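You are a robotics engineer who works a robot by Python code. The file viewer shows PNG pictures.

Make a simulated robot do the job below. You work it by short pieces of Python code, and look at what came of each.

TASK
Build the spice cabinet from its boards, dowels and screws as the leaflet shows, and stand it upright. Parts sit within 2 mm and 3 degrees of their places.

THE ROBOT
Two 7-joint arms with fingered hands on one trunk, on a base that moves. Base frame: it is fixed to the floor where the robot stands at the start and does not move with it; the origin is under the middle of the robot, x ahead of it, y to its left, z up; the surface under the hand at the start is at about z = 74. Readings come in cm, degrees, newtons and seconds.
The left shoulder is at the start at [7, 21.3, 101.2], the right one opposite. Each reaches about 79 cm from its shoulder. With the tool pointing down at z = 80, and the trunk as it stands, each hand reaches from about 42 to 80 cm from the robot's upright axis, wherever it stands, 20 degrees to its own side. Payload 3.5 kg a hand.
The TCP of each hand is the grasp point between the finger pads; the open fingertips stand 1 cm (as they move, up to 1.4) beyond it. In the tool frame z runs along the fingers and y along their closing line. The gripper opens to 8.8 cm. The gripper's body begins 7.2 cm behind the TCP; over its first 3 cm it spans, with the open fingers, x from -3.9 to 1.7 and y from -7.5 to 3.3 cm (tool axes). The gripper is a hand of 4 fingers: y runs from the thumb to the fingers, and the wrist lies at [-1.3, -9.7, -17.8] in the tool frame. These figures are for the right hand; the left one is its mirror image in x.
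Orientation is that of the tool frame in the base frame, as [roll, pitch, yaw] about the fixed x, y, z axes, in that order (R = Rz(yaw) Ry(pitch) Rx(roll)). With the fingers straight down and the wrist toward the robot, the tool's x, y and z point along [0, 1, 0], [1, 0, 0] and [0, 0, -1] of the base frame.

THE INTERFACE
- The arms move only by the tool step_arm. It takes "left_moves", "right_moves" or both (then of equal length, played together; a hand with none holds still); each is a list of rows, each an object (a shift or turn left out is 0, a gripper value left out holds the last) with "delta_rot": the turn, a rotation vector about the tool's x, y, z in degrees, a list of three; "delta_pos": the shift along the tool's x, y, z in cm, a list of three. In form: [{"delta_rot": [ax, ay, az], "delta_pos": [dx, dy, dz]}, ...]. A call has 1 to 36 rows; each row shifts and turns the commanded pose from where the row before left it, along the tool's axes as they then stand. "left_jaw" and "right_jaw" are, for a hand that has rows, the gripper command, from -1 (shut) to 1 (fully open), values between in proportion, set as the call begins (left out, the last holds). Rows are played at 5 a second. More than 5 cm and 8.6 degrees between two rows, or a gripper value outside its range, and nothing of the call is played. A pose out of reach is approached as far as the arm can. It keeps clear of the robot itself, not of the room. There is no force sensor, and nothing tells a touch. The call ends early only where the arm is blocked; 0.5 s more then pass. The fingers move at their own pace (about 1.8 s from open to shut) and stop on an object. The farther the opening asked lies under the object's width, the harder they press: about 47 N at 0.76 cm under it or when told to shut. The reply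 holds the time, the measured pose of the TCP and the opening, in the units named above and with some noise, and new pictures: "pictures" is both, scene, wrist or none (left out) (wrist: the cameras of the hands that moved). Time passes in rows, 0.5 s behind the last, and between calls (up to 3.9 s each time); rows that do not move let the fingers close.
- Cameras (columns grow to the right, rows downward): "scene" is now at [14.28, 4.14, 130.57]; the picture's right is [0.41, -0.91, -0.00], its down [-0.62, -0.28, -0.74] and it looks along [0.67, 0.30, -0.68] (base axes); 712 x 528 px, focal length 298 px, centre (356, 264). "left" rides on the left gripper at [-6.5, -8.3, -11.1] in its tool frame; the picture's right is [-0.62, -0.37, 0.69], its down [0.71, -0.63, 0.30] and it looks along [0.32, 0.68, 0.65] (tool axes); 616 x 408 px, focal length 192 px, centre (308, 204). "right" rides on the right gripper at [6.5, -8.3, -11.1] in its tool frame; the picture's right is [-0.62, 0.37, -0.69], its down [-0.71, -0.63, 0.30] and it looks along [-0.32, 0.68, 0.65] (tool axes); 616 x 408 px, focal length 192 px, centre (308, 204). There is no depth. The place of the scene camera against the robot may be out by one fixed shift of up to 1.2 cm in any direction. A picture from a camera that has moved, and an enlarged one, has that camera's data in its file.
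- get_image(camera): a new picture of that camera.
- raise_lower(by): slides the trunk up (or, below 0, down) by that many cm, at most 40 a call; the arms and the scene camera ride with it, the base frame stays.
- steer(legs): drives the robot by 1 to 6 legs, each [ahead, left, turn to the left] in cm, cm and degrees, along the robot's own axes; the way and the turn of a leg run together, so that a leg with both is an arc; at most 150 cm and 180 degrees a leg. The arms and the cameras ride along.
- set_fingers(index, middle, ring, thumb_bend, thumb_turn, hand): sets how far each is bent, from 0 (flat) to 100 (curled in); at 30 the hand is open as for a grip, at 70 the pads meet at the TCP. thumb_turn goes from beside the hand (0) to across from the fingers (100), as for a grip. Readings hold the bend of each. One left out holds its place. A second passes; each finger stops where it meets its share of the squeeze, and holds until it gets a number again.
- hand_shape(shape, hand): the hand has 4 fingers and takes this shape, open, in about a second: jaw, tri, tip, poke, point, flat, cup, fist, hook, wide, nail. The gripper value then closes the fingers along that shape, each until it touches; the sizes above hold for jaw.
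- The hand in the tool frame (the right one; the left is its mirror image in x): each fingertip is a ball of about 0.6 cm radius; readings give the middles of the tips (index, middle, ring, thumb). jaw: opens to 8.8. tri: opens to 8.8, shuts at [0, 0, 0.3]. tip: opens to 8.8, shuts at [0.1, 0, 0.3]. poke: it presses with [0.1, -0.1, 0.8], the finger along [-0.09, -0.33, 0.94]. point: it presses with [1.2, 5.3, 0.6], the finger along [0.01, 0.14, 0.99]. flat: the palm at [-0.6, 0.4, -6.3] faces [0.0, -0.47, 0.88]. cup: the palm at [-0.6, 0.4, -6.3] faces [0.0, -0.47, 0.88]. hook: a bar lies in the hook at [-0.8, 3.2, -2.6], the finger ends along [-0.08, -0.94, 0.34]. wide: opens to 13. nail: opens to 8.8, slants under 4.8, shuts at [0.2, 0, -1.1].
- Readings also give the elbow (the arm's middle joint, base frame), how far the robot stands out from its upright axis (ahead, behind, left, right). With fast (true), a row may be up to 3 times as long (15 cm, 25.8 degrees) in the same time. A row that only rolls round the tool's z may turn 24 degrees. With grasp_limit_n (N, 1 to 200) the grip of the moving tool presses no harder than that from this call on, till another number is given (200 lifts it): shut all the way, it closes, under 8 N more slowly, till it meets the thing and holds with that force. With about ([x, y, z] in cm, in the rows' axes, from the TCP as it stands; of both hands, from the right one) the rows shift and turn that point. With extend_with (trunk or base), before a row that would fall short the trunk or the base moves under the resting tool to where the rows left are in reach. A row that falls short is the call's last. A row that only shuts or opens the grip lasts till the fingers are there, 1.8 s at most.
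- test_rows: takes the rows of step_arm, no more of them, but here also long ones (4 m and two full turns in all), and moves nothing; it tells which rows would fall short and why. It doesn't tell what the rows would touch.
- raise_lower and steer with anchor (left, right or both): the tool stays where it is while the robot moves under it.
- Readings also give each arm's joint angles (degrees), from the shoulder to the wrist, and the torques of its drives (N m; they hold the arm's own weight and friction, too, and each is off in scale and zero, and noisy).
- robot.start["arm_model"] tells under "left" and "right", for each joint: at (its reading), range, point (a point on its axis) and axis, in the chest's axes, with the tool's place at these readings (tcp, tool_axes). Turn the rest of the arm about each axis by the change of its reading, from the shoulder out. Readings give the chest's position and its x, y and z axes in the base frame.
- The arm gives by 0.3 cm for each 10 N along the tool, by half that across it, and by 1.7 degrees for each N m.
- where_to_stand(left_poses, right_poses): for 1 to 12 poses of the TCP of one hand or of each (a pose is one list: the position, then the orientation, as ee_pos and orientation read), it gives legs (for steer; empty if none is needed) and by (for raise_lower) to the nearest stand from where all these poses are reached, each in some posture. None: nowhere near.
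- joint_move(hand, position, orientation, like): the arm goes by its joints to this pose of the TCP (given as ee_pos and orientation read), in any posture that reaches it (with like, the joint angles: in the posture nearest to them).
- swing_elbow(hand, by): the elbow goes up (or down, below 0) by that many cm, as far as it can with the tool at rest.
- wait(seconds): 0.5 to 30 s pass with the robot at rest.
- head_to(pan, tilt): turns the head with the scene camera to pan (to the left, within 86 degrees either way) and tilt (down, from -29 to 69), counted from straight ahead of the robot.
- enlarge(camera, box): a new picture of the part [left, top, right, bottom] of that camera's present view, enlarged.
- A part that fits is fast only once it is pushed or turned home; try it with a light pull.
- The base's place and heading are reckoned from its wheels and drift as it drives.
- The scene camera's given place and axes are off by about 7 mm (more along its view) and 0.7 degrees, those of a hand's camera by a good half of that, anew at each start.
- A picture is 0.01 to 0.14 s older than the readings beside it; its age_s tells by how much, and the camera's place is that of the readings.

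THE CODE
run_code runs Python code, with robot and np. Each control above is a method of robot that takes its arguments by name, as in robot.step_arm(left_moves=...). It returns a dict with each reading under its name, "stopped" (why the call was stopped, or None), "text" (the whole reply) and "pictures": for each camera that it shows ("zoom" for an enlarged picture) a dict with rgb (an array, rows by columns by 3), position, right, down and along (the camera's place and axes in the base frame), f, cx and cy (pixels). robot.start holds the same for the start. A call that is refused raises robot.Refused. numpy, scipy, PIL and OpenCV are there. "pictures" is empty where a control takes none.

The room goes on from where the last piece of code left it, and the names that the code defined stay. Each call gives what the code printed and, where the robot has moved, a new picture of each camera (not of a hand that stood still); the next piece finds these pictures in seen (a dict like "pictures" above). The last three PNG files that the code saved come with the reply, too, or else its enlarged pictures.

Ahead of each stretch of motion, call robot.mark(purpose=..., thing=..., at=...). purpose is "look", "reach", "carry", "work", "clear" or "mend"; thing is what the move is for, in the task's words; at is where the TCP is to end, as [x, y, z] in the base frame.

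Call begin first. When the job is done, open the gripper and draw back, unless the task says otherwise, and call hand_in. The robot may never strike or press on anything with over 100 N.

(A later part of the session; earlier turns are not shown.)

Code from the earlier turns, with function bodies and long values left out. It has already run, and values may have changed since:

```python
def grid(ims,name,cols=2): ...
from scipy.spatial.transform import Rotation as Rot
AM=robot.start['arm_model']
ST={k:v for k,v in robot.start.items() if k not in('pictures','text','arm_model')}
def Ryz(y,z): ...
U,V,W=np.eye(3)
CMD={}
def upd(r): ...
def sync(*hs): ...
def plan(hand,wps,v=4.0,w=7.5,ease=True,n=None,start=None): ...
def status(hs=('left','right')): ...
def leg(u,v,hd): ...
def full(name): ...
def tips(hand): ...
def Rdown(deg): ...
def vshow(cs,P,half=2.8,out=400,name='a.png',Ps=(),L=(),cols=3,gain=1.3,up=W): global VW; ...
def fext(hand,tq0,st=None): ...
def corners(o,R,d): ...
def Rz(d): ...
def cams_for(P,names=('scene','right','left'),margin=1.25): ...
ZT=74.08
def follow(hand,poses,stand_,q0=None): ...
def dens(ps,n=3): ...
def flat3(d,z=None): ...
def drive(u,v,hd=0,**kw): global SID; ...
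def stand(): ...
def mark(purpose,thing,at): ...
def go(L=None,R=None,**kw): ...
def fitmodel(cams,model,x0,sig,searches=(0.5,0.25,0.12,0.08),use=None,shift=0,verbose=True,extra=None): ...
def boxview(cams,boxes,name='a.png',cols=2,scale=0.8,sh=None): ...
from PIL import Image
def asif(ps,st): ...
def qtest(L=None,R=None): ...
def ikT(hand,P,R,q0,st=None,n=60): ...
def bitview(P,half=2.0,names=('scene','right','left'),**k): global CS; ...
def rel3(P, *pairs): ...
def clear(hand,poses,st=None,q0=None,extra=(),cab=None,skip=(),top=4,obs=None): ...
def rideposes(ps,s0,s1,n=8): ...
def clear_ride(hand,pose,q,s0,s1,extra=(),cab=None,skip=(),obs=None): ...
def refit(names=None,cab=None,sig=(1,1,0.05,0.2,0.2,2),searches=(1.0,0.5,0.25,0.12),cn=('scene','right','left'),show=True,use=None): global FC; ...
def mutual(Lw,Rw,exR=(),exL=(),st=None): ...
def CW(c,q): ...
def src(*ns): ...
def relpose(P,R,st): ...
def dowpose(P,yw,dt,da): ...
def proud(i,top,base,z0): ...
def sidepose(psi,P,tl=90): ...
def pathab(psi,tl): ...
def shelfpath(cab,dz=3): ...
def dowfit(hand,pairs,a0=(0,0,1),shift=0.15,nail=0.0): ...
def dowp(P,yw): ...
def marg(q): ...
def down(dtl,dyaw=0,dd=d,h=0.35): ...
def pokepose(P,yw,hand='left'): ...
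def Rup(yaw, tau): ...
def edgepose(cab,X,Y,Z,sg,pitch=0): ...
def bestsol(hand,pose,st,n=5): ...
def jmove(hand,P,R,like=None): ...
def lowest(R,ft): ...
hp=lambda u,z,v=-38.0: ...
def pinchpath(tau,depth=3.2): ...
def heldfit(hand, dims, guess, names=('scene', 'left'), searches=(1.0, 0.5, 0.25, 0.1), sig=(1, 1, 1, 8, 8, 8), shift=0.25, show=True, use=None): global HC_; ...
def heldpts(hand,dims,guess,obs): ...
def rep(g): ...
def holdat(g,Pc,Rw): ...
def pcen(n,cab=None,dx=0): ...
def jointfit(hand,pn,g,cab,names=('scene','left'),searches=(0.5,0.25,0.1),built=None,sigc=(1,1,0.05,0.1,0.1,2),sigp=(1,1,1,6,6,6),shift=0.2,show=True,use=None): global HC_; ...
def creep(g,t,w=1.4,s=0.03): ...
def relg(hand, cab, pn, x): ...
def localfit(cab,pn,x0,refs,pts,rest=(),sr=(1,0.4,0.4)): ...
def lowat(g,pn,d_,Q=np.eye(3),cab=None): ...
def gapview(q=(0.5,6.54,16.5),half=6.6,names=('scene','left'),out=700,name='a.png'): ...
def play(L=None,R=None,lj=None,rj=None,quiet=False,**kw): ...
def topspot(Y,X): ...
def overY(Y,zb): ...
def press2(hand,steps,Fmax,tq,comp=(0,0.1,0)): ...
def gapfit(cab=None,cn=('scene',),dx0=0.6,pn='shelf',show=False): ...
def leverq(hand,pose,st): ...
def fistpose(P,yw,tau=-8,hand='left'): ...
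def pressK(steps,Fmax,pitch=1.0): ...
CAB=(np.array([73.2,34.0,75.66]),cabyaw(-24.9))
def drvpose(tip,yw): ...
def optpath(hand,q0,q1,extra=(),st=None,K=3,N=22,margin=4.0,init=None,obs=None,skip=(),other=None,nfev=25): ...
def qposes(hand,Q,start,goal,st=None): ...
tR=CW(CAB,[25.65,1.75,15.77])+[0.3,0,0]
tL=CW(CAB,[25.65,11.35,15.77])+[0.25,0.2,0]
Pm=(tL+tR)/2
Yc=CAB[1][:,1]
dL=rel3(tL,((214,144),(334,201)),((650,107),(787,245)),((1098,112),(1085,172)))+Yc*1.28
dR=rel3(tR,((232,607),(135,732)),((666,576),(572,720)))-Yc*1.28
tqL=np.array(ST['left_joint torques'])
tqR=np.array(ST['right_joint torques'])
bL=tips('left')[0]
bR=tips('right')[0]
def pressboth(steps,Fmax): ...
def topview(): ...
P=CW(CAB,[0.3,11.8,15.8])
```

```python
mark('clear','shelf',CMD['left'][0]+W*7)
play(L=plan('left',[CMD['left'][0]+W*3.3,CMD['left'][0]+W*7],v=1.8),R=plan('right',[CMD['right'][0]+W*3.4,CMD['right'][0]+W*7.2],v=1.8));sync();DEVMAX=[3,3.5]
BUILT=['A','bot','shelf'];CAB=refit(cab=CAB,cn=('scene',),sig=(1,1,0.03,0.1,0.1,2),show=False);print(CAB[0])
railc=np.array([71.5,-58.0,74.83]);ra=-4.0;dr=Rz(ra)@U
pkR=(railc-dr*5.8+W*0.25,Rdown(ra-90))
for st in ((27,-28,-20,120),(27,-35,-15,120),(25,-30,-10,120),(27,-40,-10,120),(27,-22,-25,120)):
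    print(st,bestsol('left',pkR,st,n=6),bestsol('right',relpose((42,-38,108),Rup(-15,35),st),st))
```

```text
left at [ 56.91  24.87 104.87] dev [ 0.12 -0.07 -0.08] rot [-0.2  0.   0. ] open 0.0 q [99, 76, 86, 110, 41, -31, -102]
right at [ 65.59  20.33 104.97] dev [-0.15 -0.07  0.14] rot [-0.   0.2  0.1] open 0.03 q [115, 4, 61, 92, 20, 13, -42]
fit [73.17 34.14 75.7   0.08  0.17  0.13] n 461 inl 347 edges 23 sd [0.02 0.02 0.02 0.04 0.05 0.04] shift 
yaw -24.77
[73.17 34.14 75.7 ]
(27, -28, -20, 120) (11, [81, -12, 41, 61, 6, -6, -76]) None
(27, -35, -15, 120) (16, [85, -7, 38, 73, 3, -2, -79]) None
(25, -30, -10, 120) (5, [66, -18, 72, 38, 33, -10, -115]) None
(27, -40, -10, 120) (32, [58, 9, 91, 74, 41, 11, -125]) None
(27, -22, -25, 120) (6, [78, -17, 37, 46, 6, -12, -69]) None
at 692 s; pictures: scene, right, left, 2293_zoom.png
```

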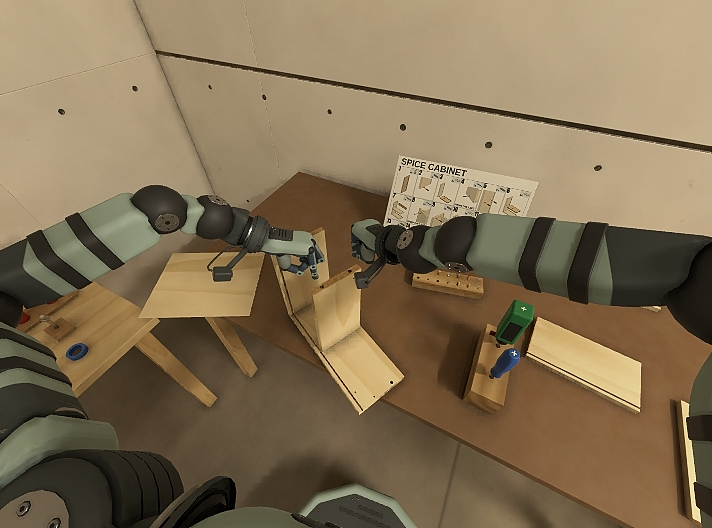

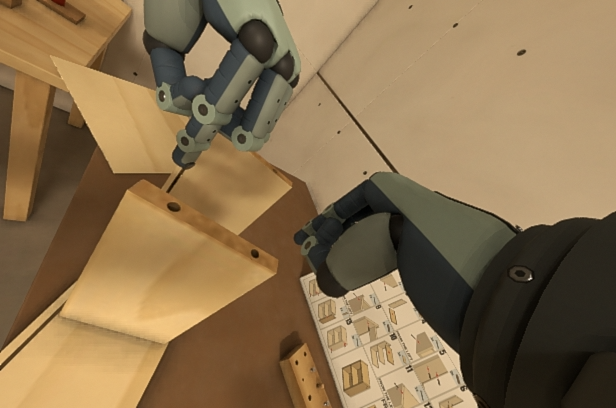

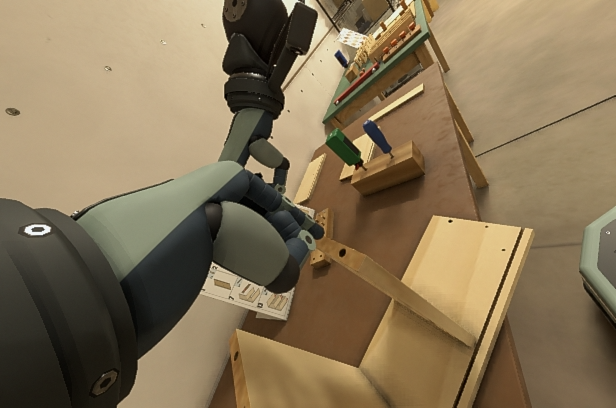

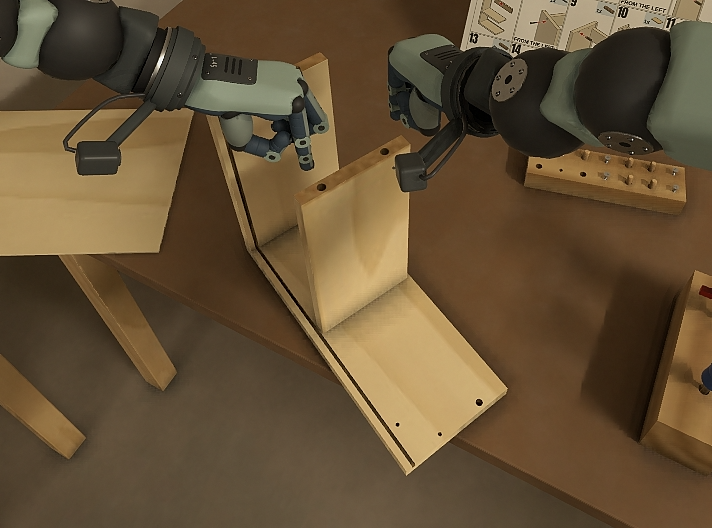

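```python
status()
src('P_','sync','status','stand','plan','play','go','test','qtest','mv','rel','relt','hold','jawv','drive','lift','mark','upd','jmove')
```

```text
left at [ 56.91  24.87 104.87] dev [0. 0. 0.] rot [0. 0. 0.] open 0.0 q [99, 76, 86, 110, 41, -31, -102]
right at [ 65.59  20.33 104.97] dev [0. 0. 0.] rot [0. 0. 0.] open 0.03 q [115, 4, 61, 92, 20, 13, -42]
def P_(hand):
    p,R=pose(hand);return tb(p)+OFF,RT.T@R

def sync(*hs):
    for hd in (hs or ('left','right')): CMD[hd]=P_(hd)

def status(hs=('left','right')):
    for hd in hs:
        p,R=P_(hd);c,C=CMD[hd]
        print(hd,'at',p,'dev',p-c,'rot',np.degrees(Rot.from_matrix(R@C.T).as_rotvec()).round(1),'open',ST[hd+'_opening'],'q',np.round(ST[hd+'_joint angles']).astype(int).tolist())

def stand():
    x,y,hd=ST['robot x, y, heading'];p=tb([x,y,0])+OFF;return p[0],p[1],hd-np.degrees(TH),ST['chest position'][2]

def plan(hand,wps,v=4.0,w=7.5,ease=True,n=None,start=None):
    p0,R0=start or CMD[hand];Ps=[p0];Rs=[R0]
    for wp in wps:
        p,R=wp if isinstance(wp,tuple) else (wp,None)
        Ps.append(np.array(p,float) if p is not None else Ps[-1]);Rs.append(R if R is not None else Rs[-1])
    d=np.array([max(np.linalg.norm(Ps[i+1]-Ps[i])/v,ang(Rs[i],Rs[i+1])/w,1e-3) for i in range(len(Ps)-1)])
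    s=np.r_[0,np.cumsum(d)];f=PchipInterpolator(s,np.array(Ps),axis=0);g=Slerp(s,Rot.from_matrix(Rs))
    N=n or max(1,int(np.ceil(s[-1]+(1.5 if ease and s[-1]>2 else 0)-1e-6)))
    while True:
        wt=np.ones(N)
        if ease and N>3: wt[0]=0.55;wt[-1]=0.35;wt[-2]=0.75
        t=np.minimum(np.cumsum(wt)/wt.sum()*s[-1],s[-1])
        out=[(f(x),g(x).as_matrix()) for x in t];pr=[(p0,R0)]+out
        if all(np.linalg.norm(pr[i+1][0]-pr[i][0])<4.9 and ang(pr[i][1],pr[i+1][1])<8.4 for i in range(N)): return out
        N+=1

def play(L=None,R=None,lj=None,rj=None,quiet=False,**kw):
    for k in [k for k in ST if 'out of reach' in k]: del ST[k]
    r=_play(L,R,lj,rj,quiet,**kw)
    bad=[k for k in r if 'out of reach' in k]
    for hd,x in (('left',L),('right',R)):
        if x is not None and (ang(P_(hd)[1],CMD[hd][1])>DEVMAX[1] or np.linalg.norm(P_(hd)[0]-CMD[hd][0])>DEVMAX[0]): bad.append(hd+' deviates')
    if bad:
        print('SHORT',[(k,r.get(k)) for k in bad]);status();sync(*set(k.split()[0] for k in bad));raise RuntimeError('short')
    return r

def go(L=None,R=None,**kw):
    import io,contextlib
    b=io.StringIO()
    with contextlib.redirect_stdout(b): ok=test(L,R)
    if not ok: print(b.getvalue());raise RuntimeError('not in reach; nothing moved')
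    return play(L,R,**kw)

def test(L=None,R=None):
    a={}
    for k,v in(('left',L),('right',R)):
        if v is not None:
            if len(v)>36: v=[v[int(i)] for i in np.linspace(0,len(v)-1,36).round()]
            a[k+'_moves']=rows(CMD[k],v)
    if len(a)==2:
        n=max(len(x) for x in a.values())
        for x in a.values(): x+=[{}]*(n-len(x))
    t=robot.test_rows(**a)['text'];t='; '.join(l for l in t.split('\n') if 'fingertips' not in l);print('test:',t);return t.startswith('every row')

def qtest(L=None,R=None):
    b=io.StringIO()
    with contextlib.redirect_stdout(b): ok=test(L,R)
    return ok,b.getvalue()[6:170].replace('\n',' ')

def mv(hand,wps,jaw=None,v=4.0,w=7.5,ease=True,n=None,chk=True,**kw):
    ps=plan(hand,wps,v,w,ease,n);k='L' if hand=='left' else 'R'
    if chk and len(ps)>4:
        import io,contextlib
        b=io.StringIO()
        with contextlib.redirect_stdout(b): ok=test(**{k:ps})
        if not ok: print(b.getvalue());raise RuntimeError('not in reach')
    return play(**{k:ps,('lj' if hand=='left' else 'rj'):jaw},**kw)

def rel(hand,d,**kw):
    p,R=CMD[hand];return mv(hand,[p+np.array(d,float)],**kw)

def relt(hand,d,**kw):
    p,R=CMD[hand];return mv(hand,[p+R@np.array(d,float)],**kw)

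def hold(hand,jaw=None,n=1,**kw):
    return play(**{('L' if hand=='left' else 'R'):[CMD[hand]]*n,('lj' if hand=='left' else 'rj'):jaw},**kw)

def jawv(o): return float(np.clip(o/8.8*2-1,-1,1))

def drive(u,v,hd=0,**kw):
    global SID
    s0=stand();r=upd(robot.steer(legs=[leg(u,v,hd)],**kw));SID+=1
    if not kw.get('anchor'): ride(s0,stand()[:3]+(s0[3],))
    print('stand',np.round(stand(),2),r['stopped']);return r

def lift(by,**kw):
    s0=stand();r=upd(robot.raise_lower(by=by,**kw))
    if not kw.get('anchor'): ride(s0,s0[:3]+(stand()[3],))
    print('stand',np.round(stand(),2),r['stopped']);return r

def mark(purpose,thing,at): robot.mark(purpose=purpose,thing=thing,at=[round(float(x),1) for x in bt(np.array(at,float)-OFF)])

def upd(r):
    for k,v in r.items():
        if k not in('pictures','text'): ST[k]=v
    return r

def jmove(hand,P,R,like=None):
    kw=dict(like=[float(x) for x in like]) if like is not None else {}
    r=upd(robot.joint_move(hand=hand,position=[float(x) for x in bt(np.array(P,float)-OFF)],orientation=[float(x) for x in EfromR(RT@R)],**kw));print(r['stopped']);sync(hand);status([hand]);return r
at 692 s; pictures: none, as the robot has not moved
```

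```python
fs=full('scene');Image.fromarray(fs['rgb']).resize((1424,1056),Image.LANCZOS).save('a.png')
fl=full('left');fr=full('right');grid([Image.fromarray(fl['rgb']),Image.fromarray(fr['rgb'])],'b.png',2)
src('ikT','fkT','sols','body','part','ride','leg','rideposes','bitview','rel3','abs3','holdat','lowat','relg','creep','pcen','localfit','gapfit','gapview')
print(AM['left']['range'],AM['right']['range'])
```

```text
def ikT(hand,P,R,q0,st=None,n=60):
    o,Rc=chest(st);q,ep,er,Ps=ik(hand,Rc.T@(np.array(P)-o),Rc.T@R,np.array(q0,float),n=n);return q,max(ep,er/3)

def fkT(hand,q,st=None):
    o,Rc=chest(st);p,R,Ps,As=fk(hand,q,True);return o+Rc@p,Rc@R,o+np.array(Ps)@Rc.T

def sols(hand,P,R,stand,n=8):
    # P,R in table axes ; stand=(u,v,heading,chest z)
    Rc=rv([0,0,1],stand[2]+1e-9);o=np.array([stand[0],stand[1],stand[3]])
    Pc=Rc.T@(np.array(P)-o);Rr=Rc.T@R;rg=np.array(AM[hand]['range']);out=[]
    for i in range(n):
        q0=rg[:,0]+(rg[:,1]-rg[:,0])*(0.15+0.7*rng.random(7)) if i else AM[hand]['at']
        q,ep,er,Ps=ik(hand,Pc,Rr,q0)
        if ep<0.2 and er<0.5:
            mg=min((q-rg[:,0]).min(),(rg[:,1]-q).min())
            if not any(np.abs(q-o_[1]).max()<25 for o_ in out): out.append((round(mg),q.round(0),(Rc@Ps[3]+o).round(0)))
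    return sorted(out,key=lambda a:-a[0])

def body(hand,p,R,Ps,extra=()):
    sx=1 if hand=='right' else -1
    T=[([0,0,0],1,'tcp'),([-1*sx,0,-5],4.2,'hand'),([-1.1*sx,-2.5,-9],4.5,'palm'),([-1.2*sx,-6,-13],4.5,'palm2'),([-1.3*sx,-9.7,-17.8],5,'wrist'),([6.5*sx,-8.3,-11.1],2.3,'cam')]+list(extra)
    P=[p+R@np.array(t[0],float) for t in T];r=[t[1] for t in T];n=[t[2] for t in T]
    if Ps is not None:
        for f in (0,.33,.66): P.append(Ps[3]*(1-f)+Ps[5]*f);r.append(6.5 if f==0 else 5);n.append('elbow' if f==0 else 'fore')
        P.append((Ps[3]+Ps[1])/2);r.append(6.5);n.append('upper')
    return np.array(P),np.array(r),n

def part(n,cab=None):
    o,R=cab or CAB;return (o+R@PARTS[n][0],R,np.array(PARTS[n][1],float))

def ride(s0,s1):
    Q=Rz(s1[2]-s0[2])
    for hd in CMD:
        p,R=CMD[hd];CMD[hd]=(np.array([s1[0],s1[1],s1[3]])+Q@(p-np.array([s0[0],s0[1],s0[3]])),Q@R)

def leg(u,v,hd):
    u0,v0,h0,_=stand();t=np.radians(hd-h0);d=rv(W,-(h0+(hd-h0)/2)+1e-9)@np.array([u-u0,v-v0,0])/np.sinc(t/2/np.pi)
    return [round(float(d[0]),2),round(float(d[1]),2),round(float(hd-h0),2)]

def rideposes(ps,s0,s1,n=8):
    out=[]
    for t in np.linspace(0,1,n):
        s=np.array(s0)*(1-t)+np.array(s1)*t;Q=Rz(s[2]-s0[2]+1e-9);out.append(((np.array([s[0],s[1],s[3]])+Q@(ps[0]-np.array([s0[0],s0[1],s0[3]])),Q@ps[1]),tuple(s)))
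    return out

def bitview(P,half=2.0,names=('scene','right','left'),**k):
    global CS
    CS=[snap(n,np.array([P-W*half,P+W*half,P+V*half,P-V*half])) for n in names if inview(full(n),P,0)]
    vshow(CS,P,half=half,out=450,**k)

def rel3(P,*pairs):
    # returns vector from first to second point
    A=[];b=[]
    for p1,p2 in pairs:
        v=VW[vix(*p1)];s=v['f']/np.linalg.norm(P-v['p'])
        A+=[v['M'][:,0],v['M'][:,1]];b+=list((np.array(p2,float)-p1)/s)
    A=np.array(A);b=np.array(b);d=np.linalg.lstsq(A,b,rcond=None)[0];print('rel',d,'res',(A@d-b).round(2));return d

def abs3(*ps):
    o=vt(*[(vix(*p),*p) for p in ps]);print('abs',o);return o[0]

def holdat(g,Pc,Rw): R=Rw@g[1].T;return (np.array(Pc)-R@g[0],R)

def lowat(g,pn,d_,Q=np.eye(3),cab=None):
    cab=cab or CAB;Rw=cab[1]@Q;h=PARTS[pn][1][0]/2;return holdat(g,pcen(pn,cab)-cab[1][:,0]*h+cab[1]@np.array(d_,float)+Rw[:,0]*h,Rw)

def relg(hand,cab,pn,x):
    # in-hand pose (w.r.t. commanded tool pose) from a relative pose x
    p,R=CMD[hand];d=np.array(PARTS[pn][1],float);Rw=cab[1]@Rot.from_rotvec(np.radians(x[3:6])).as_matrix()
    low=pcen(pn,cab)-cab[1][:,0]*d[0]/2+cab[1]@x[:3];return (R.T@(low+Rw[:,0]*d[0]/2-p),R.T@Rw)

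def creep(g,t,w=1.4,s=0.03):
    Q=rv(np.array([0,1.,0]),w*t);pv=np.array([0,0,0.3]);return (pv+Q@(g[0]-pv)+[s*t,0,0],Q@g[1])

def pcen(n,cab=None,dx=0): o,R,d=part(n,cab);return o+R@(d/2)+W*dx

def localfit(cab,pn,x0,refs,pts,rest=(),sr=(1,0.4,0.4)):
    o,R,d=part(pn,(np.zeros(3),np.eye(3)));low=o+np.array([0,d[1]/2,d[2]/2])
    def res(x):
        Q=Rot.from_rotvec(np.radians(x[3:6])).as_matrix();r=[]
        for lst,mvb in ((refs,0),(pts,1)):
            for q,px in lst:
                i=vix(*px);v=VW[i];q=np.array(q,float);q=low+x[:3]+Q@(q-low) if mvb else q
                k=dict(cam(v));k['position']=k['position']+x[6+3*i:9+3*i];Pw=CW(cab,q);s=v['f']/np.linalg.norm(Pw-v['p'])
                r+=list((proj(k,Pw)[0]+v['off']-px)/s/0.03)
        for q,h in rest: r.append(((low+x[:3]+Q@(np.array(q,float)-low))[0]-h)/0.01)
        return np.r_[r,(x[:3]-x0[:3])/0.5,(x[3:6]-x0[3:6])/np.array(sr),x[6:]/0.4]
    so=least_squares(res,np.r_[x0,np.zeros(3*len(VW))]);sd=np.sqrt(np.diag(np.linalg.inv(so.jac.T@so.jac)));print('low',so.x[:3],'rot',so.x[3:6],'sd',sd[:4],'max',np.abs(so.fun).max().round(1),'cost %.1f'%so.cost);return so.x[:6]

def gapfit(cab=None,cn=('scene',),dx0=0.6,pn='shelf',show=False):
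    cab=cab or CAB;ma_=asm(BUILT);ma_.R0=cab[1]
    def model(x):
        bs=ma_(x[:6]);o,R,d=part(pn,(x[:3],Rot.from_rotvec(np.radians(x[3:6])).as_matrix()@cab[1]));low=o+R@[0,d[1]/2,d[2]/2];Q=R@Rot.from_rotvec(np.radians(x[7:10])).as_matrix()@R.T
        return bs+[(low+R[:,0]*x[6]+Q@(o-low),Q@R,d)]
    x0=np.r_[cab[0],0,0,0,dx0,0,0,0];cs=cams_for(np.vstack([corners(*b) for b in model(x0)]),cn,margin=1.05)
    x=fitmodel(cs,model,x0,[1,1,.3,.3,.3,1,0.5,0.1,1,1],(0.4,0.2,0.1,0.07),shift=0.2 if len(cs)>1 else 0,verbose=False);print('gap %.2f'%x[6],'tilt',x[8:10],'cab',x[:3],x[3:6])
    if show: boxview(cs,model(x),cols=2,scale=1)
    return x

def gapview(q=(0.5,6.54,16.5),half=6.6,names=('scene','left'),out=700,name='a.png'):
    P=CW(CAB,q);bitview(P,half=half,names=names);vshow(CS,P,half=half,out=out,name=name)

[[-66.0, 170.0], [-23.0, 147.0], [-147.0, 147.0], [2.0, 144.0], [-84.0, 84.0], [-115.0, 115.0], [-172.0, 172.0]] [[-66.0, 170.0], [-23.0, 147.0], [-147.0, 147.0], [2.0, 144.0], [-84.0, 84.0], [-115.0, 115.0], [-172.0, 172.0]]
at 692 s; pictures: a.png, b.png
```

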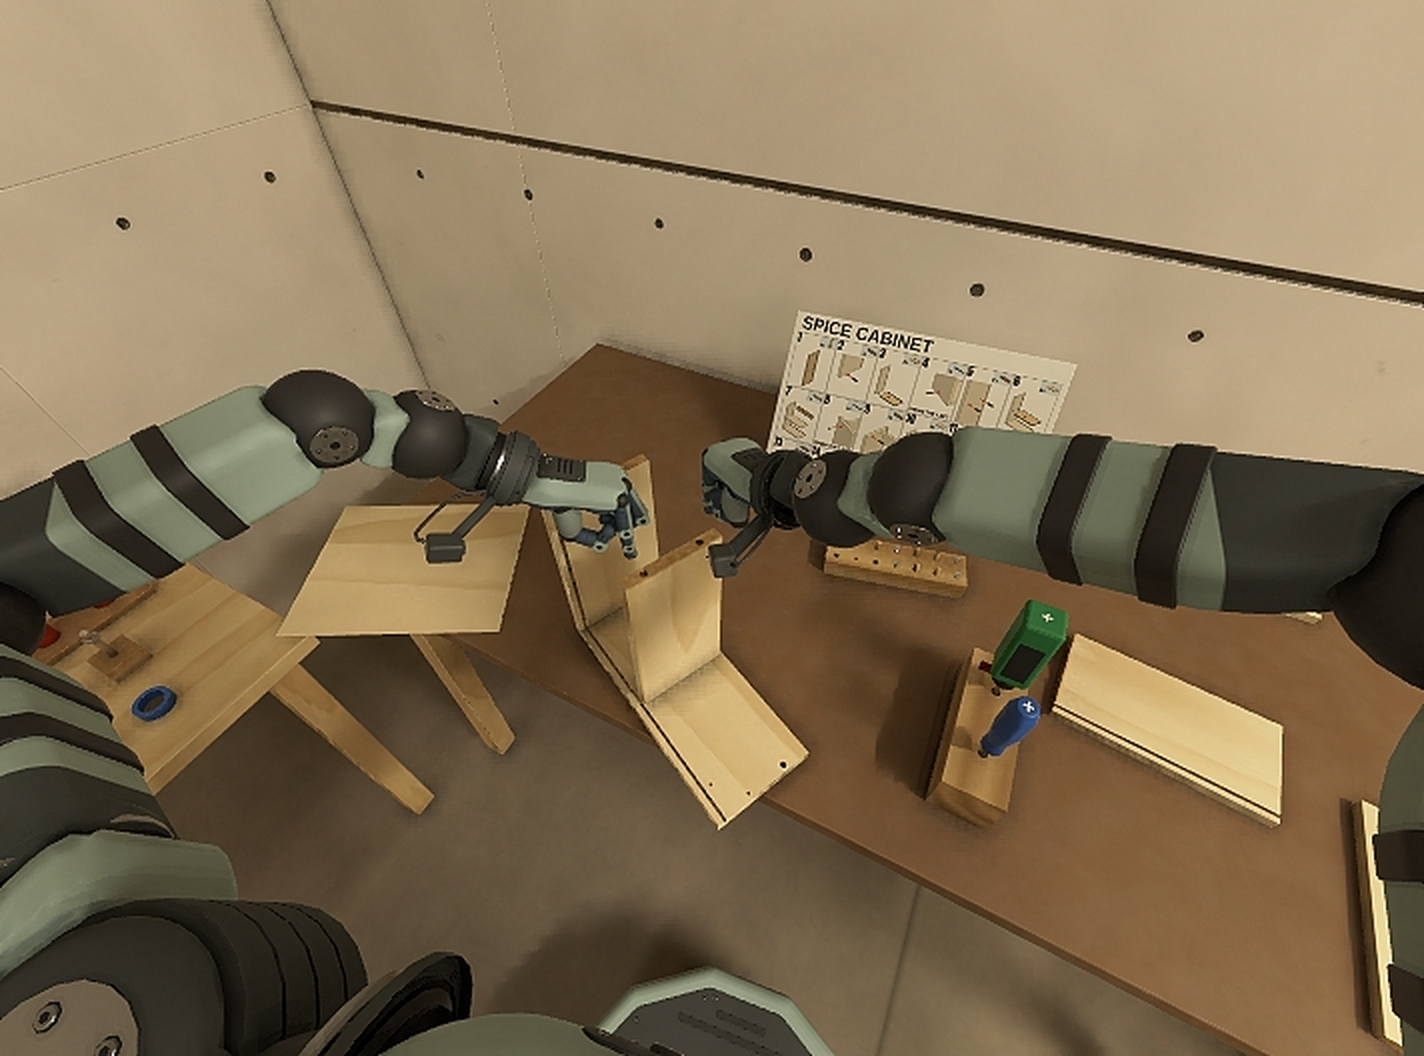

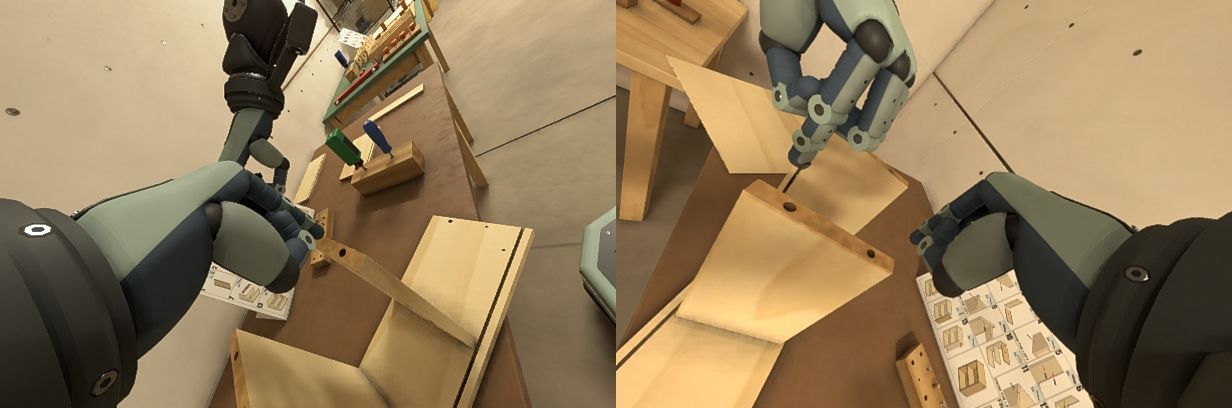

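```python
g=dict(globals())
for k,v in g.items():
    if isinstance(v,np.ndarray) and v.shape==(7,) and k[0] in 'qQ': print(k,v.round().astype(int).tolist())
print('---')
for k,v in g.items():
    if isinstance(v,tuple) and len(v)==4 and all(isinstance(a,(int,float,np.floating,np.integer)) for a in v): print(k,np.round(v,1).tolist())
print('---')
for k,v in g.items():
    if isinstance(v,tuple) and len(v)==2 and isinstance(v[0],np.ndarray) and v[0].shape==(3,) and isinstance(v[1],np.ndarray) and v[1].shape==(3,3): print(k,v[0].round(1),'y',v[1][:,1].round(2),'z',v[1][:,2].round(2))
print({k:v for k,v in ST.items()})
```

```text
q [104, 51, 6, 82, -68, -35, -160]
qn [-24, 47, 92, 42, -65, -32, 77]
qL [124, 26, 68, 43, -43, -76, -107]
qR [19, 35, 102, 106, -60, -40, 43]
q1 [112, 52, 75, 128, 55, 36, -35]
q2 [92, 49, 13, 75, -70, -35, -160]
qpre [22, 9, 110, 76, -59, -46, 44]
qfin [35, 10, 107, 76, -60, -33, 48]
qLp [140, 36, 84, 107, 30, 9, -131]
q0_ [21, -5, 9, 10, -3, -1, 0]
q0 [-40, 142, 140, 114, -63, -16, -79]
qH [-28, 48, 102, 46, -58, -36, 70]
qm [50, 85, 80, 90, 10, 10, 40]
qg [138, 10, 36, 101, 58, -2, 24]
---
st [27, -22, -25, 120]
s0 [26.6, -17.9, 9.9, 105.1]
stL [4, 46, 20, 115]
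stD [27.0, 2.0, 0.0, 115.2]
stS [2.2, 24.8, 9.9, 65.0]
stH [2.0, 25.0, 10.0, 115.0]
s1 [2.2, 24.8, 9.9, 108.0]
s2 [0, -8, 8, 105]
ds [-8, 0, 10, 0]
---
g [ 1.  -0.5  3. ] y [-0.11  0.05 -0.99] z [ 0.01 -1.   -0.05]
tgt [ 27.1 -13.5  58. ] y [ 1.    0.02 -0.07] z [ 0.07 -0.03  1.  ]
g1 [ 70.4  -5.3 107. ] y [ 1. -0.  0.] z [ 0.    0.02 -1.  ]
gp [ 1.3 -0.2  2.6] y [-0.24  0.03 -0.97] z [-0.05 -1.   -0.02]
HB [10.1  0.8 21.9] y [ 0.  0. -1.] z [ 0. -1.  0.]
CAB [73.2 34.1 75.7] y [-0.91  0.42  0.  ] z [-0.42 -0.91 -0.  ]
tg [ 59.7  22.8 102. ] y [ 0.94 -0.34 -0.09] z [-0.08  0.03 -1.  ]
cb [72.2 28.2 75.6] y [-1.   -0.03  0.  ] z [ 0.03 -1.    0.  ]
w2 [67.  27.1 98.4] y [ 0.01  1.   -0.01] z [-0.11 -0.01 -0.99]
st1 [46.2 62.1 73.6] y [-0.27 -0.07 -0.96] z [ 0.93  0.23 -0.28]
st2 [47.3 61.5 81. ] y [-0.01 -0.22 -0.98] z [ 0.78  0.61 -0.14]
a1 [47.6 63.  77.5] y [-0.48 -0.15 -0.87] z [ 0.82  0.27 -0.5 ]
a2 [49. 63. 84.] y [-0.51 -0.27 -0.82] z [ 0.72  0.38 -0.57]
cab1 [73.5 33.4 75.7] y [-0.91  0.42  0.  ] z [-0.42 -0.91  0.  ]
pre [ 46. -36.  90.] y [0.95 0.01 0.31] z [ 0.31  0.   -0.95]
goal [ 74.5 -13.3 106.1] y [ 0.9  -0.42  0.07] z [ 0.08 -0.   -1.  ]
Lg [63.4 33.6 84.6] y [ 0.03 -1.    0.  ] z [ 1.    0.03 -0.09]
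Lpre [54.1 32.9 86.4] y [ 0.03 -1.    0.  ] z [ 1.    0.03 -0.09]
goalR [45.  33.8 99.9] y [ 0.64  0.77 -0.  ] z [ 0.02 -0.01  1.  ]
gL [ 54.1  32.9 136.6] y [ 0.03 -1.    0.  ] z [ 1.    0.03 -0.09]
cabS [73.4 34.2 75.7] y [-1.   -0.03 -0.  ] z [ 0.03 -1.    0.  ]
cabL [73.2 34.7 75.6] y [-1.   -0.03  0.  ] z [ 0.03 -1.    0.  ]
cabA [74.  33.  75.7] y [-0.91  0.42 -0.  ] z [-0.42 -0.91  0.  ]
w_ [52.1 34.8 56.7] y [0.92 0.39 0.01] z [ 0.   -0.04  1.  ]
pick [59.6 24.7 75.1] y [ 0.53 -0.85  0.  ] z [-0. -0. -1.]
gS [ 1.  -0.6  2.8] y [-0.13  0.06 -0.99] z [-0.18 -0.98 -0.04]
gS2 [ 1.1 -0.6  2.8] y [-0.1   0.04 -0.99] z [ 0.01 -1.   -0.04]
gS3 [ 1.1 -0.2  2.7] y [-0.18  0.03 -0.98] z [-0.05 -1.   -0.02]
gS4 [ 1.2 -0.3  2.9] y [-0.21  0.04 -0.98] z [-0.09 -1.   -0.02]
gc [ 1.1 -0.3  2.6] y [-0.25  0.03 -0.97] z [-0.05 -1.   -0.02]
gS5 [ 0.8 -0.5  3. ] y [-0.26  0.06 -0.96] z [-0.04 -1.   -0.05]
a_ [ 56.5  25.  103.1] y [ 0.55 -0.76  0.33] z [ 0.12 -0.32 -0.94]
b_ [ 65.3  20.1 103.1] y [0.55 0.76 0.33] z [ 0.12  0.32 -0.94]
c_ [ 56.3  25.  102.3] y [ 0.88 -0.34  0.33] z [ 0.27 -0.21 -0.94]
pkR [ 65.7 -57.6  75.1] y [-0.07 -1.    0.  ] z [-0. -0. -1.]
{'stopped': None, 'time_s': 692.3, 'left_ee_pos': [45.27, 44.29, 104.87], 'left_orientation': [160.5, 5.3, 53.7], 'left_opening': 0.0, 'left_shape': 'poke', 'left_bend': [71.0, 93.0, 95.0, 100.0, 100.0], 'left_fingertips': [[-0.18, 0.06, 0.32], [0.64, -0.35, -3.91], [2.08, -0.55, -4.67], [-0.55, -0.3, -3.48]], 'left_joint angles': [99.3, 75.9, 85.8, 109.7, 41.3, -31.4, -102.1], 'left_joint torques': [8.59, -2.38, 6.15, -0.45, -1.18, -0.17, 0.06], 'left_elbow': [6.42, 53.71, 121.29], 'right_ee_pos': [54.97, 42.92, 104.97], 'right_orientation': [160.8, -5.3, 165.6], 'right_opening': 0.03, 'right_shape': 'poke', 'right_bend': [71.0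, 93.0, 95.0, 100.0, 100.0], 'right_fingertips': [[0.22, 0.11, 0.25], [-0.76, -0.29, -3.96], [-2.05, -0.6, -4.71], [0.48, -0.38, -3.35]], 'right_joint angles': [115.4, 4.4, 61.4, 91.5, 19.6, 13.2, -41.9], 'right_joint torques': [13.4, 2.16, 5.24, -1.62, -0.94, 0.37, 0.24], 'right_elbow': [56.16, 1.21, 130.92], 'trunk travel left (down, up)': [-76.1, 7.9], 'robot x, y, heading': [16.02, 2.71, 29.6], 'stands out': [57.6, 26.5, 55.9, 27.8], 'chest position': [16.27, 2.88, 119.8], 'chest axes': [[0.8699, 0.4933, -0.0031], [-0.4933, 0.8699, -0.0017], [0.0019, 0.0031, 1.0]], 'head pan, tilt': [17.9, 48.0], "right joints allow a turn about the tool's z of": [70.0, -100.0], "left joints allow a turn about the tool's z of": [150.0, -300.0], 'cut short': 'leg 1', 'stopped in row 3 (right hand)': "the arm was blocked (arm near the robot's body); the commanded pose is now the measured one", 'stopped in row 2 (left hand)': 'the arm was blocked; the commanded pose is now the measured one'}
at 692 s; pictures: none, as the robot has not moved
```

```python
Xc,Yc,Zc=CAB[1].T
Lrail=(CW(CAB,(7,11.93+0.27,29.85)),Ryz(Zc,-Yc))
sR=CW(CAB,(-1.5,11.93,29.85));print(Lrail[0],sR)
BT0=np.array([-1.04,-0.3,17.5])
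def below(tip,roll):
    R=Ryz(Rz(roll)@U,W);return (np.array(tip)-R@BT0,R)
qLp=np.array([140,36,84,107,30,9,-131.]);qfin=np.array([35,10,107,76,-60,-33,48.])
rgs=np.array(AM['left']['range'])
mgn=lambda q:min((q-rgs[:,0]).min(),(rgs[:,1]-q).min())
out=[]
for u in (-6,-2,2,6):
  for v in (-4,2,8,14):
    for hd in (-10,0,10,20):
      for z in (62,66,70):
        st=(u,v,hd,z)
        qa,ea=ikT('left',*Lrail,qLp,st,n=30)
        if ea>0.2: continue
        for roll in (30,50):
            qb,eb=ikT('right',*below(sR,roll),qfin,st,n=30);qc,ec=ikT('right',*below(sR-W*9,roll),qb,st,n=20)
            if max(eb,ec)>0.2: continue
            out.append((round(min(mgn(qa),mgn(qb),mgn(qc))),st,roll,qa.round().astype(int).tolist(),qb.round().astype(int).tolist(),qc.round().astype(int).tolist()))
out.sort(key=lambda a:-a[0])
for o in out[:25]: print(o)
```

```text
[49.6  12.13 82.74] [49.82 12.03 74.24]
(25, (2, 8, 0, 62), 50, [135, 56, 84, 116, 15, -8, -144], [40, 13, 102, 85, -56, -30, 49], [30, 4, 109, 63, -59, -49, 57])
(24, (2, 14, 0, 66), 50, [132, 48, 81, 120, 11, 5, -144], [34, 20, 105, 84, -59, -38, 56], [25, 7, 117, 59, -60, -60, 65])
(23, (-2, 14, 0, 62), 50, [135, 42, 78, 107, 9, -4, -143], [42, 19, 105, 80, -58, -33, 61], [32, 7, 115, 57, -61, -54, 68])
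(23, (2, 14, -10, 62), 50, [137, 58, 89, 121, 26, 2, -139], [42, 11, 101, 81, -54, -34, 57], [32, 1, 108, 59, -56, -55, 64])
(23, (2, 14, 0, 62), 50, [136, 46, 84, 115, 14, 0, -140], [39, 23, 103, 92, -58, -31, 53], [29, 14, 109, 71, -61, -49, 61])
(23, (6, 2, 10, 62), 50, [134, 56, 84, 116, 9, -16, -144], [35, 16, 101, 95, -59, -26, 35], [25, 9, 107, 75, -61, -44, 44])
(22, (-6, 8, 10, 62), 50, [132, 32, 70, 89, -7, -18, -143], [43, 18, 109, 73, -60, -32, 61], [34, 4, 123, 47, -62, -56, 68])
(22, (-2, 2, 10, 62), 50, [133, 45, 74, 99, -2, -22, -146], [41, 11, 106, 76, -59, -29, 51], [32, -1, 117, 51, -61, -52, 59])
(22, (2, 2, 10, 62), 50, [134, 51, 79, 108, 4, -19, -146], [38, 14, 104, 86, -59, -27, 43], [29, 5, 111, 65, -62, -46, 52])
(22, (6, 2, 10, 66), 50, [130, 59, 82, 122, 6, -12, -148], [30, 14, 103, 87, -59, -34, 38], [21, 3, 114, 63, -61, -55, 49])
(22, (6, 14, 0, 62), 50, [137, 48, 89, 122, 20, 3, -136], [36, 27, 100, 101, -58, -30, 46], [26, 19, 105, 82, -61, -46, 54])
(21, (-2, 8, 10, 66), 50, [131, 39, 72, 105, -5, -10, -147], [35, 18, 109, 77, -61, -36, 56], [26, 3, 126, 49, -61, -62, 64])
(21, (2, 2, 10, 66), 50, [130, 54, 76, 113, 1, -15, -150], [34, 11, 106, 78, -60, -35, 46], [24, -2, 121, 52, -59, -60, 55])
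(21, (2, 8, 0, 62), 30, [135, 56, 84, 116, 15, -8, -144], [35, 8, 105, 85, -61, -25, 30], [26, -1, 113, 64, -63, -45, 40])
(21, (2, 8, 10, 62), 50, [134, 43, 80, 108, 4, -10, -143], [36, 25, 104, 95, -60, -27, 45], [26, 16, 111, 75, -63, -45, 54])
(21, (2, 8, 10, 66), 50, [131, 44, 77, 114, 1, -6, -147], [32, 22, 107, 87, -61, -35, 48], [22, 9, 118, 62, -63, -56, 59])
(21, (2, 14, -10, 62), 30, [137, 58, 89, 121, 26, 2, -139], [37, 7, 103, 83, -58, -27, 38], [28, -2, 110, 61, -60, -47, 47])
(21, (6, -4, 20, 62), 50, [132, 50, 78, 106, -3, -28, -145], [33, 16, 105, 94, -61, -25, 30], [24, 7, 111, 74, -63, -42, 40])
(21, (6, -4, 20, 66), 50, [129, 52, 76, 111, -5, -25, -149], [29, 13, 107, 86, -62, -32, 34], [20, 1, 119, 61, -63, -54, 45])
(21, (6, 2, 0, 62), 50, [136, 69, 90, 122, 21, -16, -143], [37, 5, 99, 85, -55, -29, 40], [27, -2, 105, 64, -57, -48, 47])
(21, (6, 8, 0, 62), 30, [136, 59, 90, 123, 20, -5, -139], [31, 10, 103, 95, -60, -25, 23], [21, 3, 109, 75, -62, -43, 33])
(21, (6, 8, 0, 62), 50, [136, 59, 90, 123, 20, -5, -139], [37, 16, 99, 95, -56, -29, 42], [27, 9, 104, 75, -59, -46, 50])
(21, (6, 8, 10, 62), 50, [135, 47, 85, 117, 9, -7, -141], [33, 27, 102, 104, -60, -27, 38], [23, 19, 108, 85, -63, -43, 47])
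(21, (6, 8, 10, 66), 50, [131, 49, 82, 122, 6, -2, -145], [28, 24, 104, 96, -61, -34, 41], [18, 13, 114, 73, -63, -53, 52])
(21, (6, 14, 0, 62), 30, [137, 48, 89, 122, 20, 3, -136], [30, 21, 104, 103, -61, -25, 26], [20, 14, 110, 83, -63, -42, 36])
at 692 s; pictures: none, as the robot has not moved
```

```python
qL0=np.array(ST['left_joint angles']);qR0=np.array(ST['right_joint angles'])
pk=(np.array([66.,-57.6,75.1]),Rdown(-94))
out=[]
for v in (-14,-20,-26,-32,-40):
  for hd in (-50,-40,-30,-20,-10):
    st=(26,v,hd,119.6)
    b=follow('left',dens([(pk[0]+W*25,pk[1]),pk],4),st,q0=qL0)
    out.append((b[0],st,b[1].astype(int).tolist(),b[2].astype(int).tolist(),b[4].astype(int).tolist()))
out.sort(key=lambda a:-a[0])
for o in out[:16]: print(o)
print()
dg=(np.array([74.6,-13.8,91.9]),Rdown(2));sp=(np.array([93.5,-7.4,78.4])-Rdown(2)@BT0,Rdown(2))
out=[]
for u in (24,26):
 for v in (-20,-14,-8,-2):
  for hd in (0,10,20,30):
    st=(u,v,hd,119.6)
    b=follow('right',dens([(dg[0]+W*10,dg[1]),dg,(dg[0]+W*12,dg[1]),(sp[0]+W*6,sp[1]),sp],3),st,q0=qR0)
    out.append((b[0],st,b[1].astype(int).tolist(),b[2].astype(int).tolist(),b[4].astype(int).tolist()))
out.sort(key=lambda a:-a[0])
for o in out[:24]: print(o)
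```

```text
(np.float64(37.9), (26, -32, -30, 119.6), [104, 26, 78, 104, 46, -1, -72], [78, 16, 57, 82, 15, 7, -91], [70, -26, 112])
(np.float64(36.6), (26, -26, -40, 119.6), [104, 29, 78, 101, 47, 1, -70], [78, 19, 57, 79, 15, 8, -86], [71, -26, 112])
(np.float64(35.3), (26, -20, -50, 119.6), [104, 33, 77, 97, 49, 2, -68], [78, 23, 58, 76, 15, 8, -82], [71, -26, 112])
(np.float64(35.0), (26, -40, -20, 119.6), [105, 27, 79, 109, 45, -4, -77], [79, 17, 56, 87, 15, 5, -98], [68, -26, 112])
(np.float64(33.8), (26, -14, -50, 119.6), [103, 22, 76, 80, 48, -3, -71], [76, 11, 59, 56, 18, -1, -81], [67, -25, 111])
(np.float64(32.9), (26, -26, -50, 119.6), [106, 44, 77, 111, 50, 5, -66], [78, 34, 57, 90, 13, 14, -87], [74, -27, 113])
(np.float64(30.5), (26, -20, -40, 119.6), [103, 18, 77, 85, 46, -3, -72], [76, 8, 59, 62, 18, 1, -85], [68, -25, 111])
(np.float64(30.2), (26, -32, -40, 119.6), [106, 40, 78, 114, 49, 3, -69], [78, 30, 57, 92, 13, 13, -91], [73, -27, 113])
(np.float64(27.7), (26, -26, -30, 119.6), [103, 14, 78, 89, 45, -4, -74], [76, 5, 59, 66, 18, 1, -89], [67, -25, 111])
(np.float64(26.5), (26, -40, -10, 119.6), [104, 13, 79, 98, 43, -9, -81], [77, 3, 57, 76, 18, -2, -100], [65, -26, 112])
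(np.float64(25.2), (26, -32, -20, 119.6), [104, 11, 79, 92, 44, -7, -77], [76, 2, 59, 70, 19, 0, -94], [66, -25, 111])
(np.float64(25.0), (26, -40, -30, 119.6), [105, 41, 79, 119, 48, 0, -74], [78, 31, 56, 97, 13, 11, -99], [72, -27, 113])
(np.float64(20.8), (26, -32, -50, 119.6), [107, 56, 78, 123, 53, 6, -66], [77, 45, 57, 101, 10, 18, -93], [75, -28, 113])
(np.float64(15.8), (26, -40, -40, 119.6), [107, 56, 79, 128, 51, 3, -71], [76, 45, 56, 105, 10, 16, -101], [74, -27, 113])
(np.float64(13.8), (26, -14, -40, 119.6), [102, 5, 76, 64, 46, -10, -76], [72, -9, 57, 32, 20, -13, -84], [61, -25, 109])
(np.float64(13.5), (26, -20, -30, 119.6), [102, 2, 77, 71, 45, -10, -77], [72, -9, 60, 42, 22, -9, -90], [62, -25, 110])

(np.float64(22.1), (24, -8, 10, 119.6), [132, 25, 50, 122, 60, 14, 8], [105, 2, 46, 53, 46, -4, -22], [63, -22, 126])
(np.float64(21.3), (26, -2, 0, 119.6), [131, 26, 53, 122, 56, 15, -2], [104, -1, 52, 53, 46, -2, -29], [62, -21, 125])
(np.float64(19.2), (24, -14, 20, 119.6), [136, 23, 47, 124, 63, 12, 20], [109, 7, 39, 60, 46, -3, -11], [65, -23, 127])
(np.float64(18.9), (26, -20, 20, 119.6), [134, 11, 51, 119, 64, 7, 28], [106, -3, 42, 51, 50, -6, -9], [66, -25, 126])
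(np.float64(18.2), (24, -20, 30, 119.6), [138, 22, 43, 125, 64, 9, 29], [112, 10, 32, 64, 46, -4, -2], [67, -24, 128])
(np.float64(17.7), (24, -2, 10, 119.6), [135, 38, 47, 126, 60, 16, -2], [109, 12, 45, 64, 43, -1, -24], [63, -21, 127])
(np.float64(17.6), (26, -8, 10, 119.6), [134, 24, 51, 126, 61, 14, 13], [108, 4, 46, 62, 47, 0, -18], [65, -23, 127])
(np.float64(16.9), (24, -2, 0, 119.6), [129, 26, 53, 117, 55, 13, -6], [101, -6, 48, 41, 44, -9, -31], [60, -18, 123])
(np.float64(16.2), (24, -20, 20, 119.6), [132, 12, 50, 115, 63, 7, 23], [103, -6, 37, 41, 48, -13, -11], [63, -23, 124])
(np.float64(15.1), (26, -14, 20, 119.6), [137, 22, 47, 129, 63, 12, 25], [112, 8, 40, 68, 47, 0, -8], [67, -24, 129])
(np.float64(14.8), (26, -14, 10, 119.6), [132, 13, 54, 119, 61, 10, 19], [103, -7, 47, 46, 50, -5, -19], [64, -23, 124])
(np.float64(14.5), (26, -20, 30, 119.6), [139, 20, 44, 129, 65, 9, 35], [114, 11, 33, 71, 47, -1, 1], [69, -25, 130])
(np.float64(12.9), (26, -2, 10, 119.6), [137, 38, 47, 131, 61, 17, 3], [111, 14, 45, 72, 43, 3, -20], [65, -22, 128])
(np.float64(12.7), (24, -8, 20, 119.6), [139, 36, 43, 131, 63, 16, 13], [113, 17, 38, 71, 43, 1, -13], [66, -23, 129])
(np.float64(10.5), (24, -14, 10, 119.6), [130, 13, 54, 114, 61, 10, 14], [101, -12, 37, 35, 45, -16, -17], [61, -21, 123])
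(np.float64(9.9), (24, -14, 30, 119.6), [143, 34, 38, 134, 66, 14, 25], [117, 20, 31, 76, 44, 2, -4], [68, -24, 130])
(np.float64(9.0), (24, -2, 20, 119.6), [144, 52, 39, 135, 66, 18, 1], [115, 28, 39, 79, 43, 5, -20], [66, -23, 129])
(np.float64(8.8), (26, -8, 0, 119.6), [129, 14, 57, 116, 58, 12, 6], [101, -14, 48, 38, 47, -9, -27], [61, -20, 123])
(np.float64(8.2), (26, -8, 20, 119.6), [141, 34, 43, 136, 64, 16, 18], [116, 18, 38, 78, 44, 4, -10], [68, -24, 130])
(np.float64(5.8), (26, -14, 30, 119.6), [144, 31, 39, 138, 66, 13, 31], [119, 21, 31, 83, 45, 4, -1], [70, -24, 131])
(np.float64(4.2), (26, -2, 20, 119.6), [146, 51, 38, 140, 67, 19, 6], [118, 29, 39, 85, 44, 8, -17], [67, -23, 130])
(np.float64(4.1), (24, -8, 30, 119.6), [150, 48, 33, 140, 69, 17, 16], [120, 32, 32, 85, 44, 7, -11], [68, -24, 131])
(np.float64(2.2), (24, -8, 0, 119.6), [127, 14, 57, 111, 57, 11, 2], [99, -21, 22, 29, 32, -27, -10], [58, -18, 121])
(np.float64(1.3), (24, -2, 30, 119.6), [159, 70, 31, 143, 80, 19, 1], [122, 45, 35, 89, 46, 12, -21], [68, -24, 129])
at 692 s; pictures: none, as the robot has not moved
```

```python
S1=(26,-27,-40,119.6);S2=(25,-12,15,119.6);S3=(0,8,5,64)
preD=asif([(dg[0]+W*12,dg[1])],S2)[0];print(preD[0])
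Rw=plan('right',[(CMD['right'][0]+np.array([1,-5,1.5]),Rot.from_matrix([CMD['right'][1],preD[1]]).mean([0.85,0.15]).as_matrix()),preD],v=4.3)
qr=clear('right',Rw);mutual([CMD['left']],Rw);print(qtest(R=Rw))
clear_ride('left',CMD['left'],qL0,stand(),S1);clear_ride('right',preD,qr,stand(),S1);print(leg(*S1[:3]))
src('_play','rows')
```

```text
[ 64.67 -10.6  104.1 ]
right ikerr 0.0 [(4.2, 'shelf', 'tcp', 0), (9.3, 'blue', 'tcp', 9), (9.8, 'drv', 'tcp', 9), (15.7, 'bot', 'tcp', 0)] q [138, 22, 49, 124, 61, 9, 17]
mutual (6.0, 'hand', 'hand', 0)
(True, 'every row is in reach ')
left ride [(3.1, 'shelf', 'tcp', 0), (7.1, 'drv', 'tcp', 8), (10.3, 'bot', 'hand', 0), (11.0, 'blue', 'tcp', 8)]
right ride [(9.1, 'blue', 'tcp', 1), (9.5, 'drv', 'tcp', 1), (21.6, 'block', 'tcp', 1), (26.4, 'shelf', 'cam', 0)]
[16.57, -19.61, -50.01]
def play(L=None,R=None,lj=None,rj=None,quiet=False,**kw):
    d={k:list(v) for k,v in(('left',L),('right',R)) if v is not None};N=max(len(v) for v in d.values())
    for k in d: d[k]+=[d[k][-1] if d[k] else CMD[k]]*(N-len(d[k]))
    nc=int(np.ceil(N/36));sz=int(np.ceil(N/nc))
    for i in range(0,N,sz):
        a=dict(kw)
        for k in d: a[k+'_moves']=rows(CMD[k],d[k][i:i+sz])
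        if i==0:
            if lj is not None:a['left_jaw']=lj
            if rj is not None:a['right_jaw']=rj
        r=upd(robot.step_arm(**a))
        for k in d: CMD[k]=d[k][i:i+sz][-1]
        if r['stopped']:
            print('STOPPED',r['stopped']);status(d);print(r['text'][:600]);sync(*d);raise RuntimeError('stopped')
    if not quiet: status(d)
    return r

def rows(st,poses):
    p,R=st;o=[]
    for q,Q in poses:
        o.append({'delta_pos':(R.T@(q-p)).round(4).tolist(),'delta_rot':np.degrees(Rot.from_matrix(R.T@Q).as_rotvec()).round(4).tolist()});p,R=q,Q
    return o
at 692 s; pictures: scene
```

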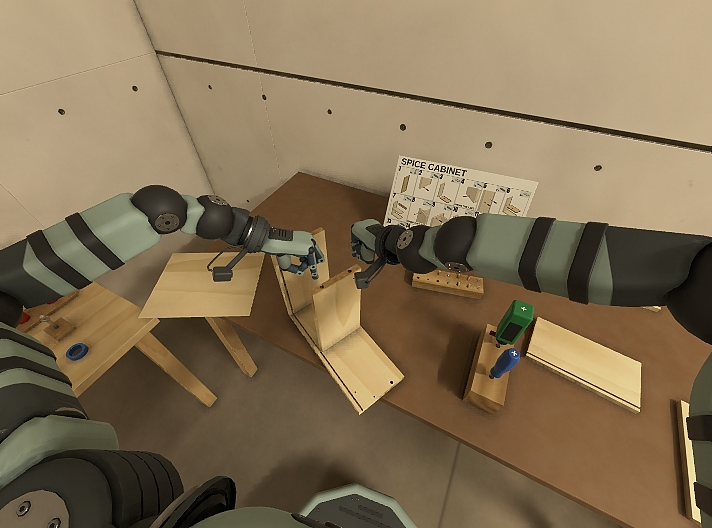

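```python
mark('clear','shelf',preD[0])
go(R=Rw)
pl=rideposes(CMD['left'],stand(),S1)[-1][0][0]
mark('reach','rail',pk[0])
drive(*S1[:3])
r=upd(robot.head_to(pan=0,tilt=55));status()
```

```text
right at [ 64.8  -10.74 103.89] dev [ 0.13 -0.13 -0.21] rot [-0.1 -0.1  0.1] open 0.03 q [135, 25, 54, 124, 67, 10, 16]
stand [ 26.02 -27.14 -38.79 119.85] None
left at [ 75.31 -38.89 104.84] dev [-0.14  0.12 -0.03] rot [ 0.1 -0.1  0.2] open 0.0 q [99, 76, 86, 110, 41, -32, -102]
right at [ 54.21 -68.3  103.92] dev [ 0.34 -0.08 -0.18] rot [-0.1  0.   0.3] open 0.03 q [135, 25, 54, 124, 67, 10, 16]
at 699 s; pictures: scene, right, left
```

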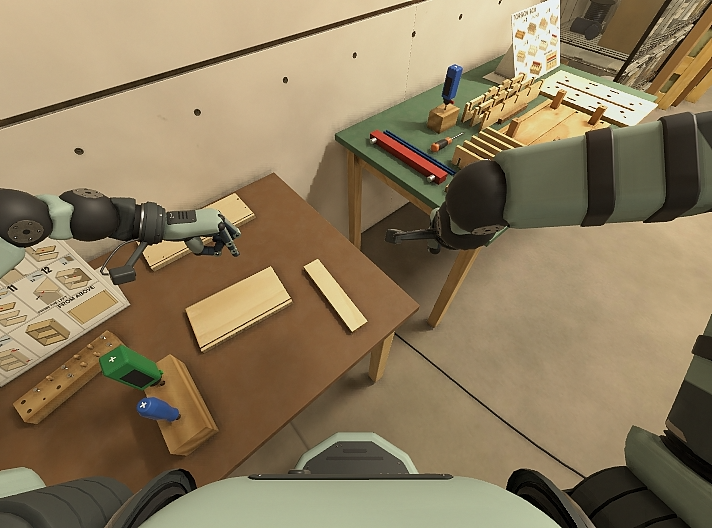

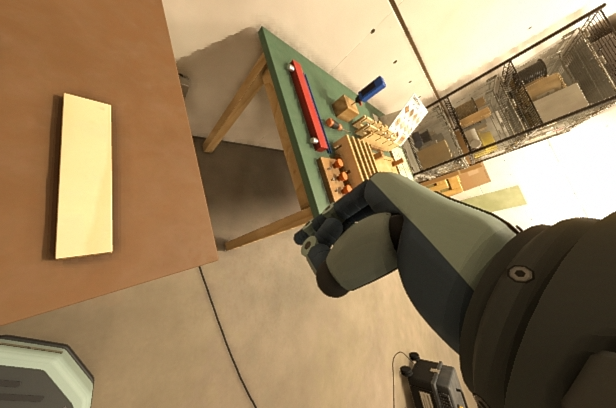

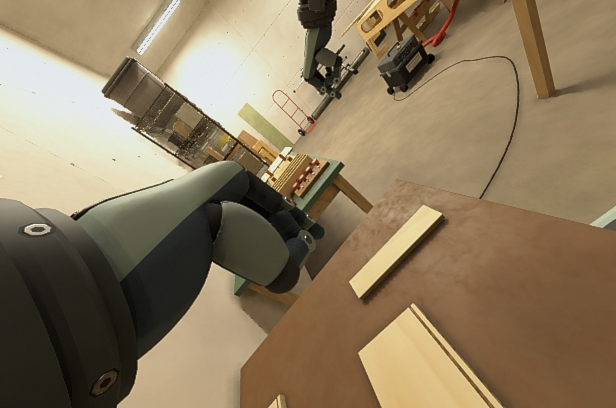

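```python
sync()
print('ZT',ZT)
m=flat3((25,4.9,1.5));x0=[71.5,-58,-4]
cs=cams_for(corners(*m(x0)[0]))
for c in cs:
    x=fitmodel([c],m,x0,[2,2,5],(1.5,0.7,0.3,0.12))
xr=fitmodel(cs,m,x,[2,2,5],(1.0,0.5,0.25,0.12),shift=0.3)
boxview(cs,m(xr),cols=2,scale=1,sh=fitmodel.sh)
```

```text
ZT 74.08
fit [ 72.04 -56.21  -3.06] n 127 inl 106 edges 7 sd [0.01 0.01 0.1 ] shift 
fit [ 71.97 -58.38  -3.32] n 13 inl 13 edges 3 sd [0.03 0.21 1.05] shift 
fit [ 72.28 -56.16  -2.85] n 90 inl 90 edges 6 sd [0.01 0.02 0.14] shift 
fit [ 72.37 -56.19  -2.76] n 393 inl 328 edges 21 sd [0.09 0.04 0.05] shift [ 0.18  0.2   0.42  0.29  0.09 -0.05]
at 699 s; pictures: a.png
```

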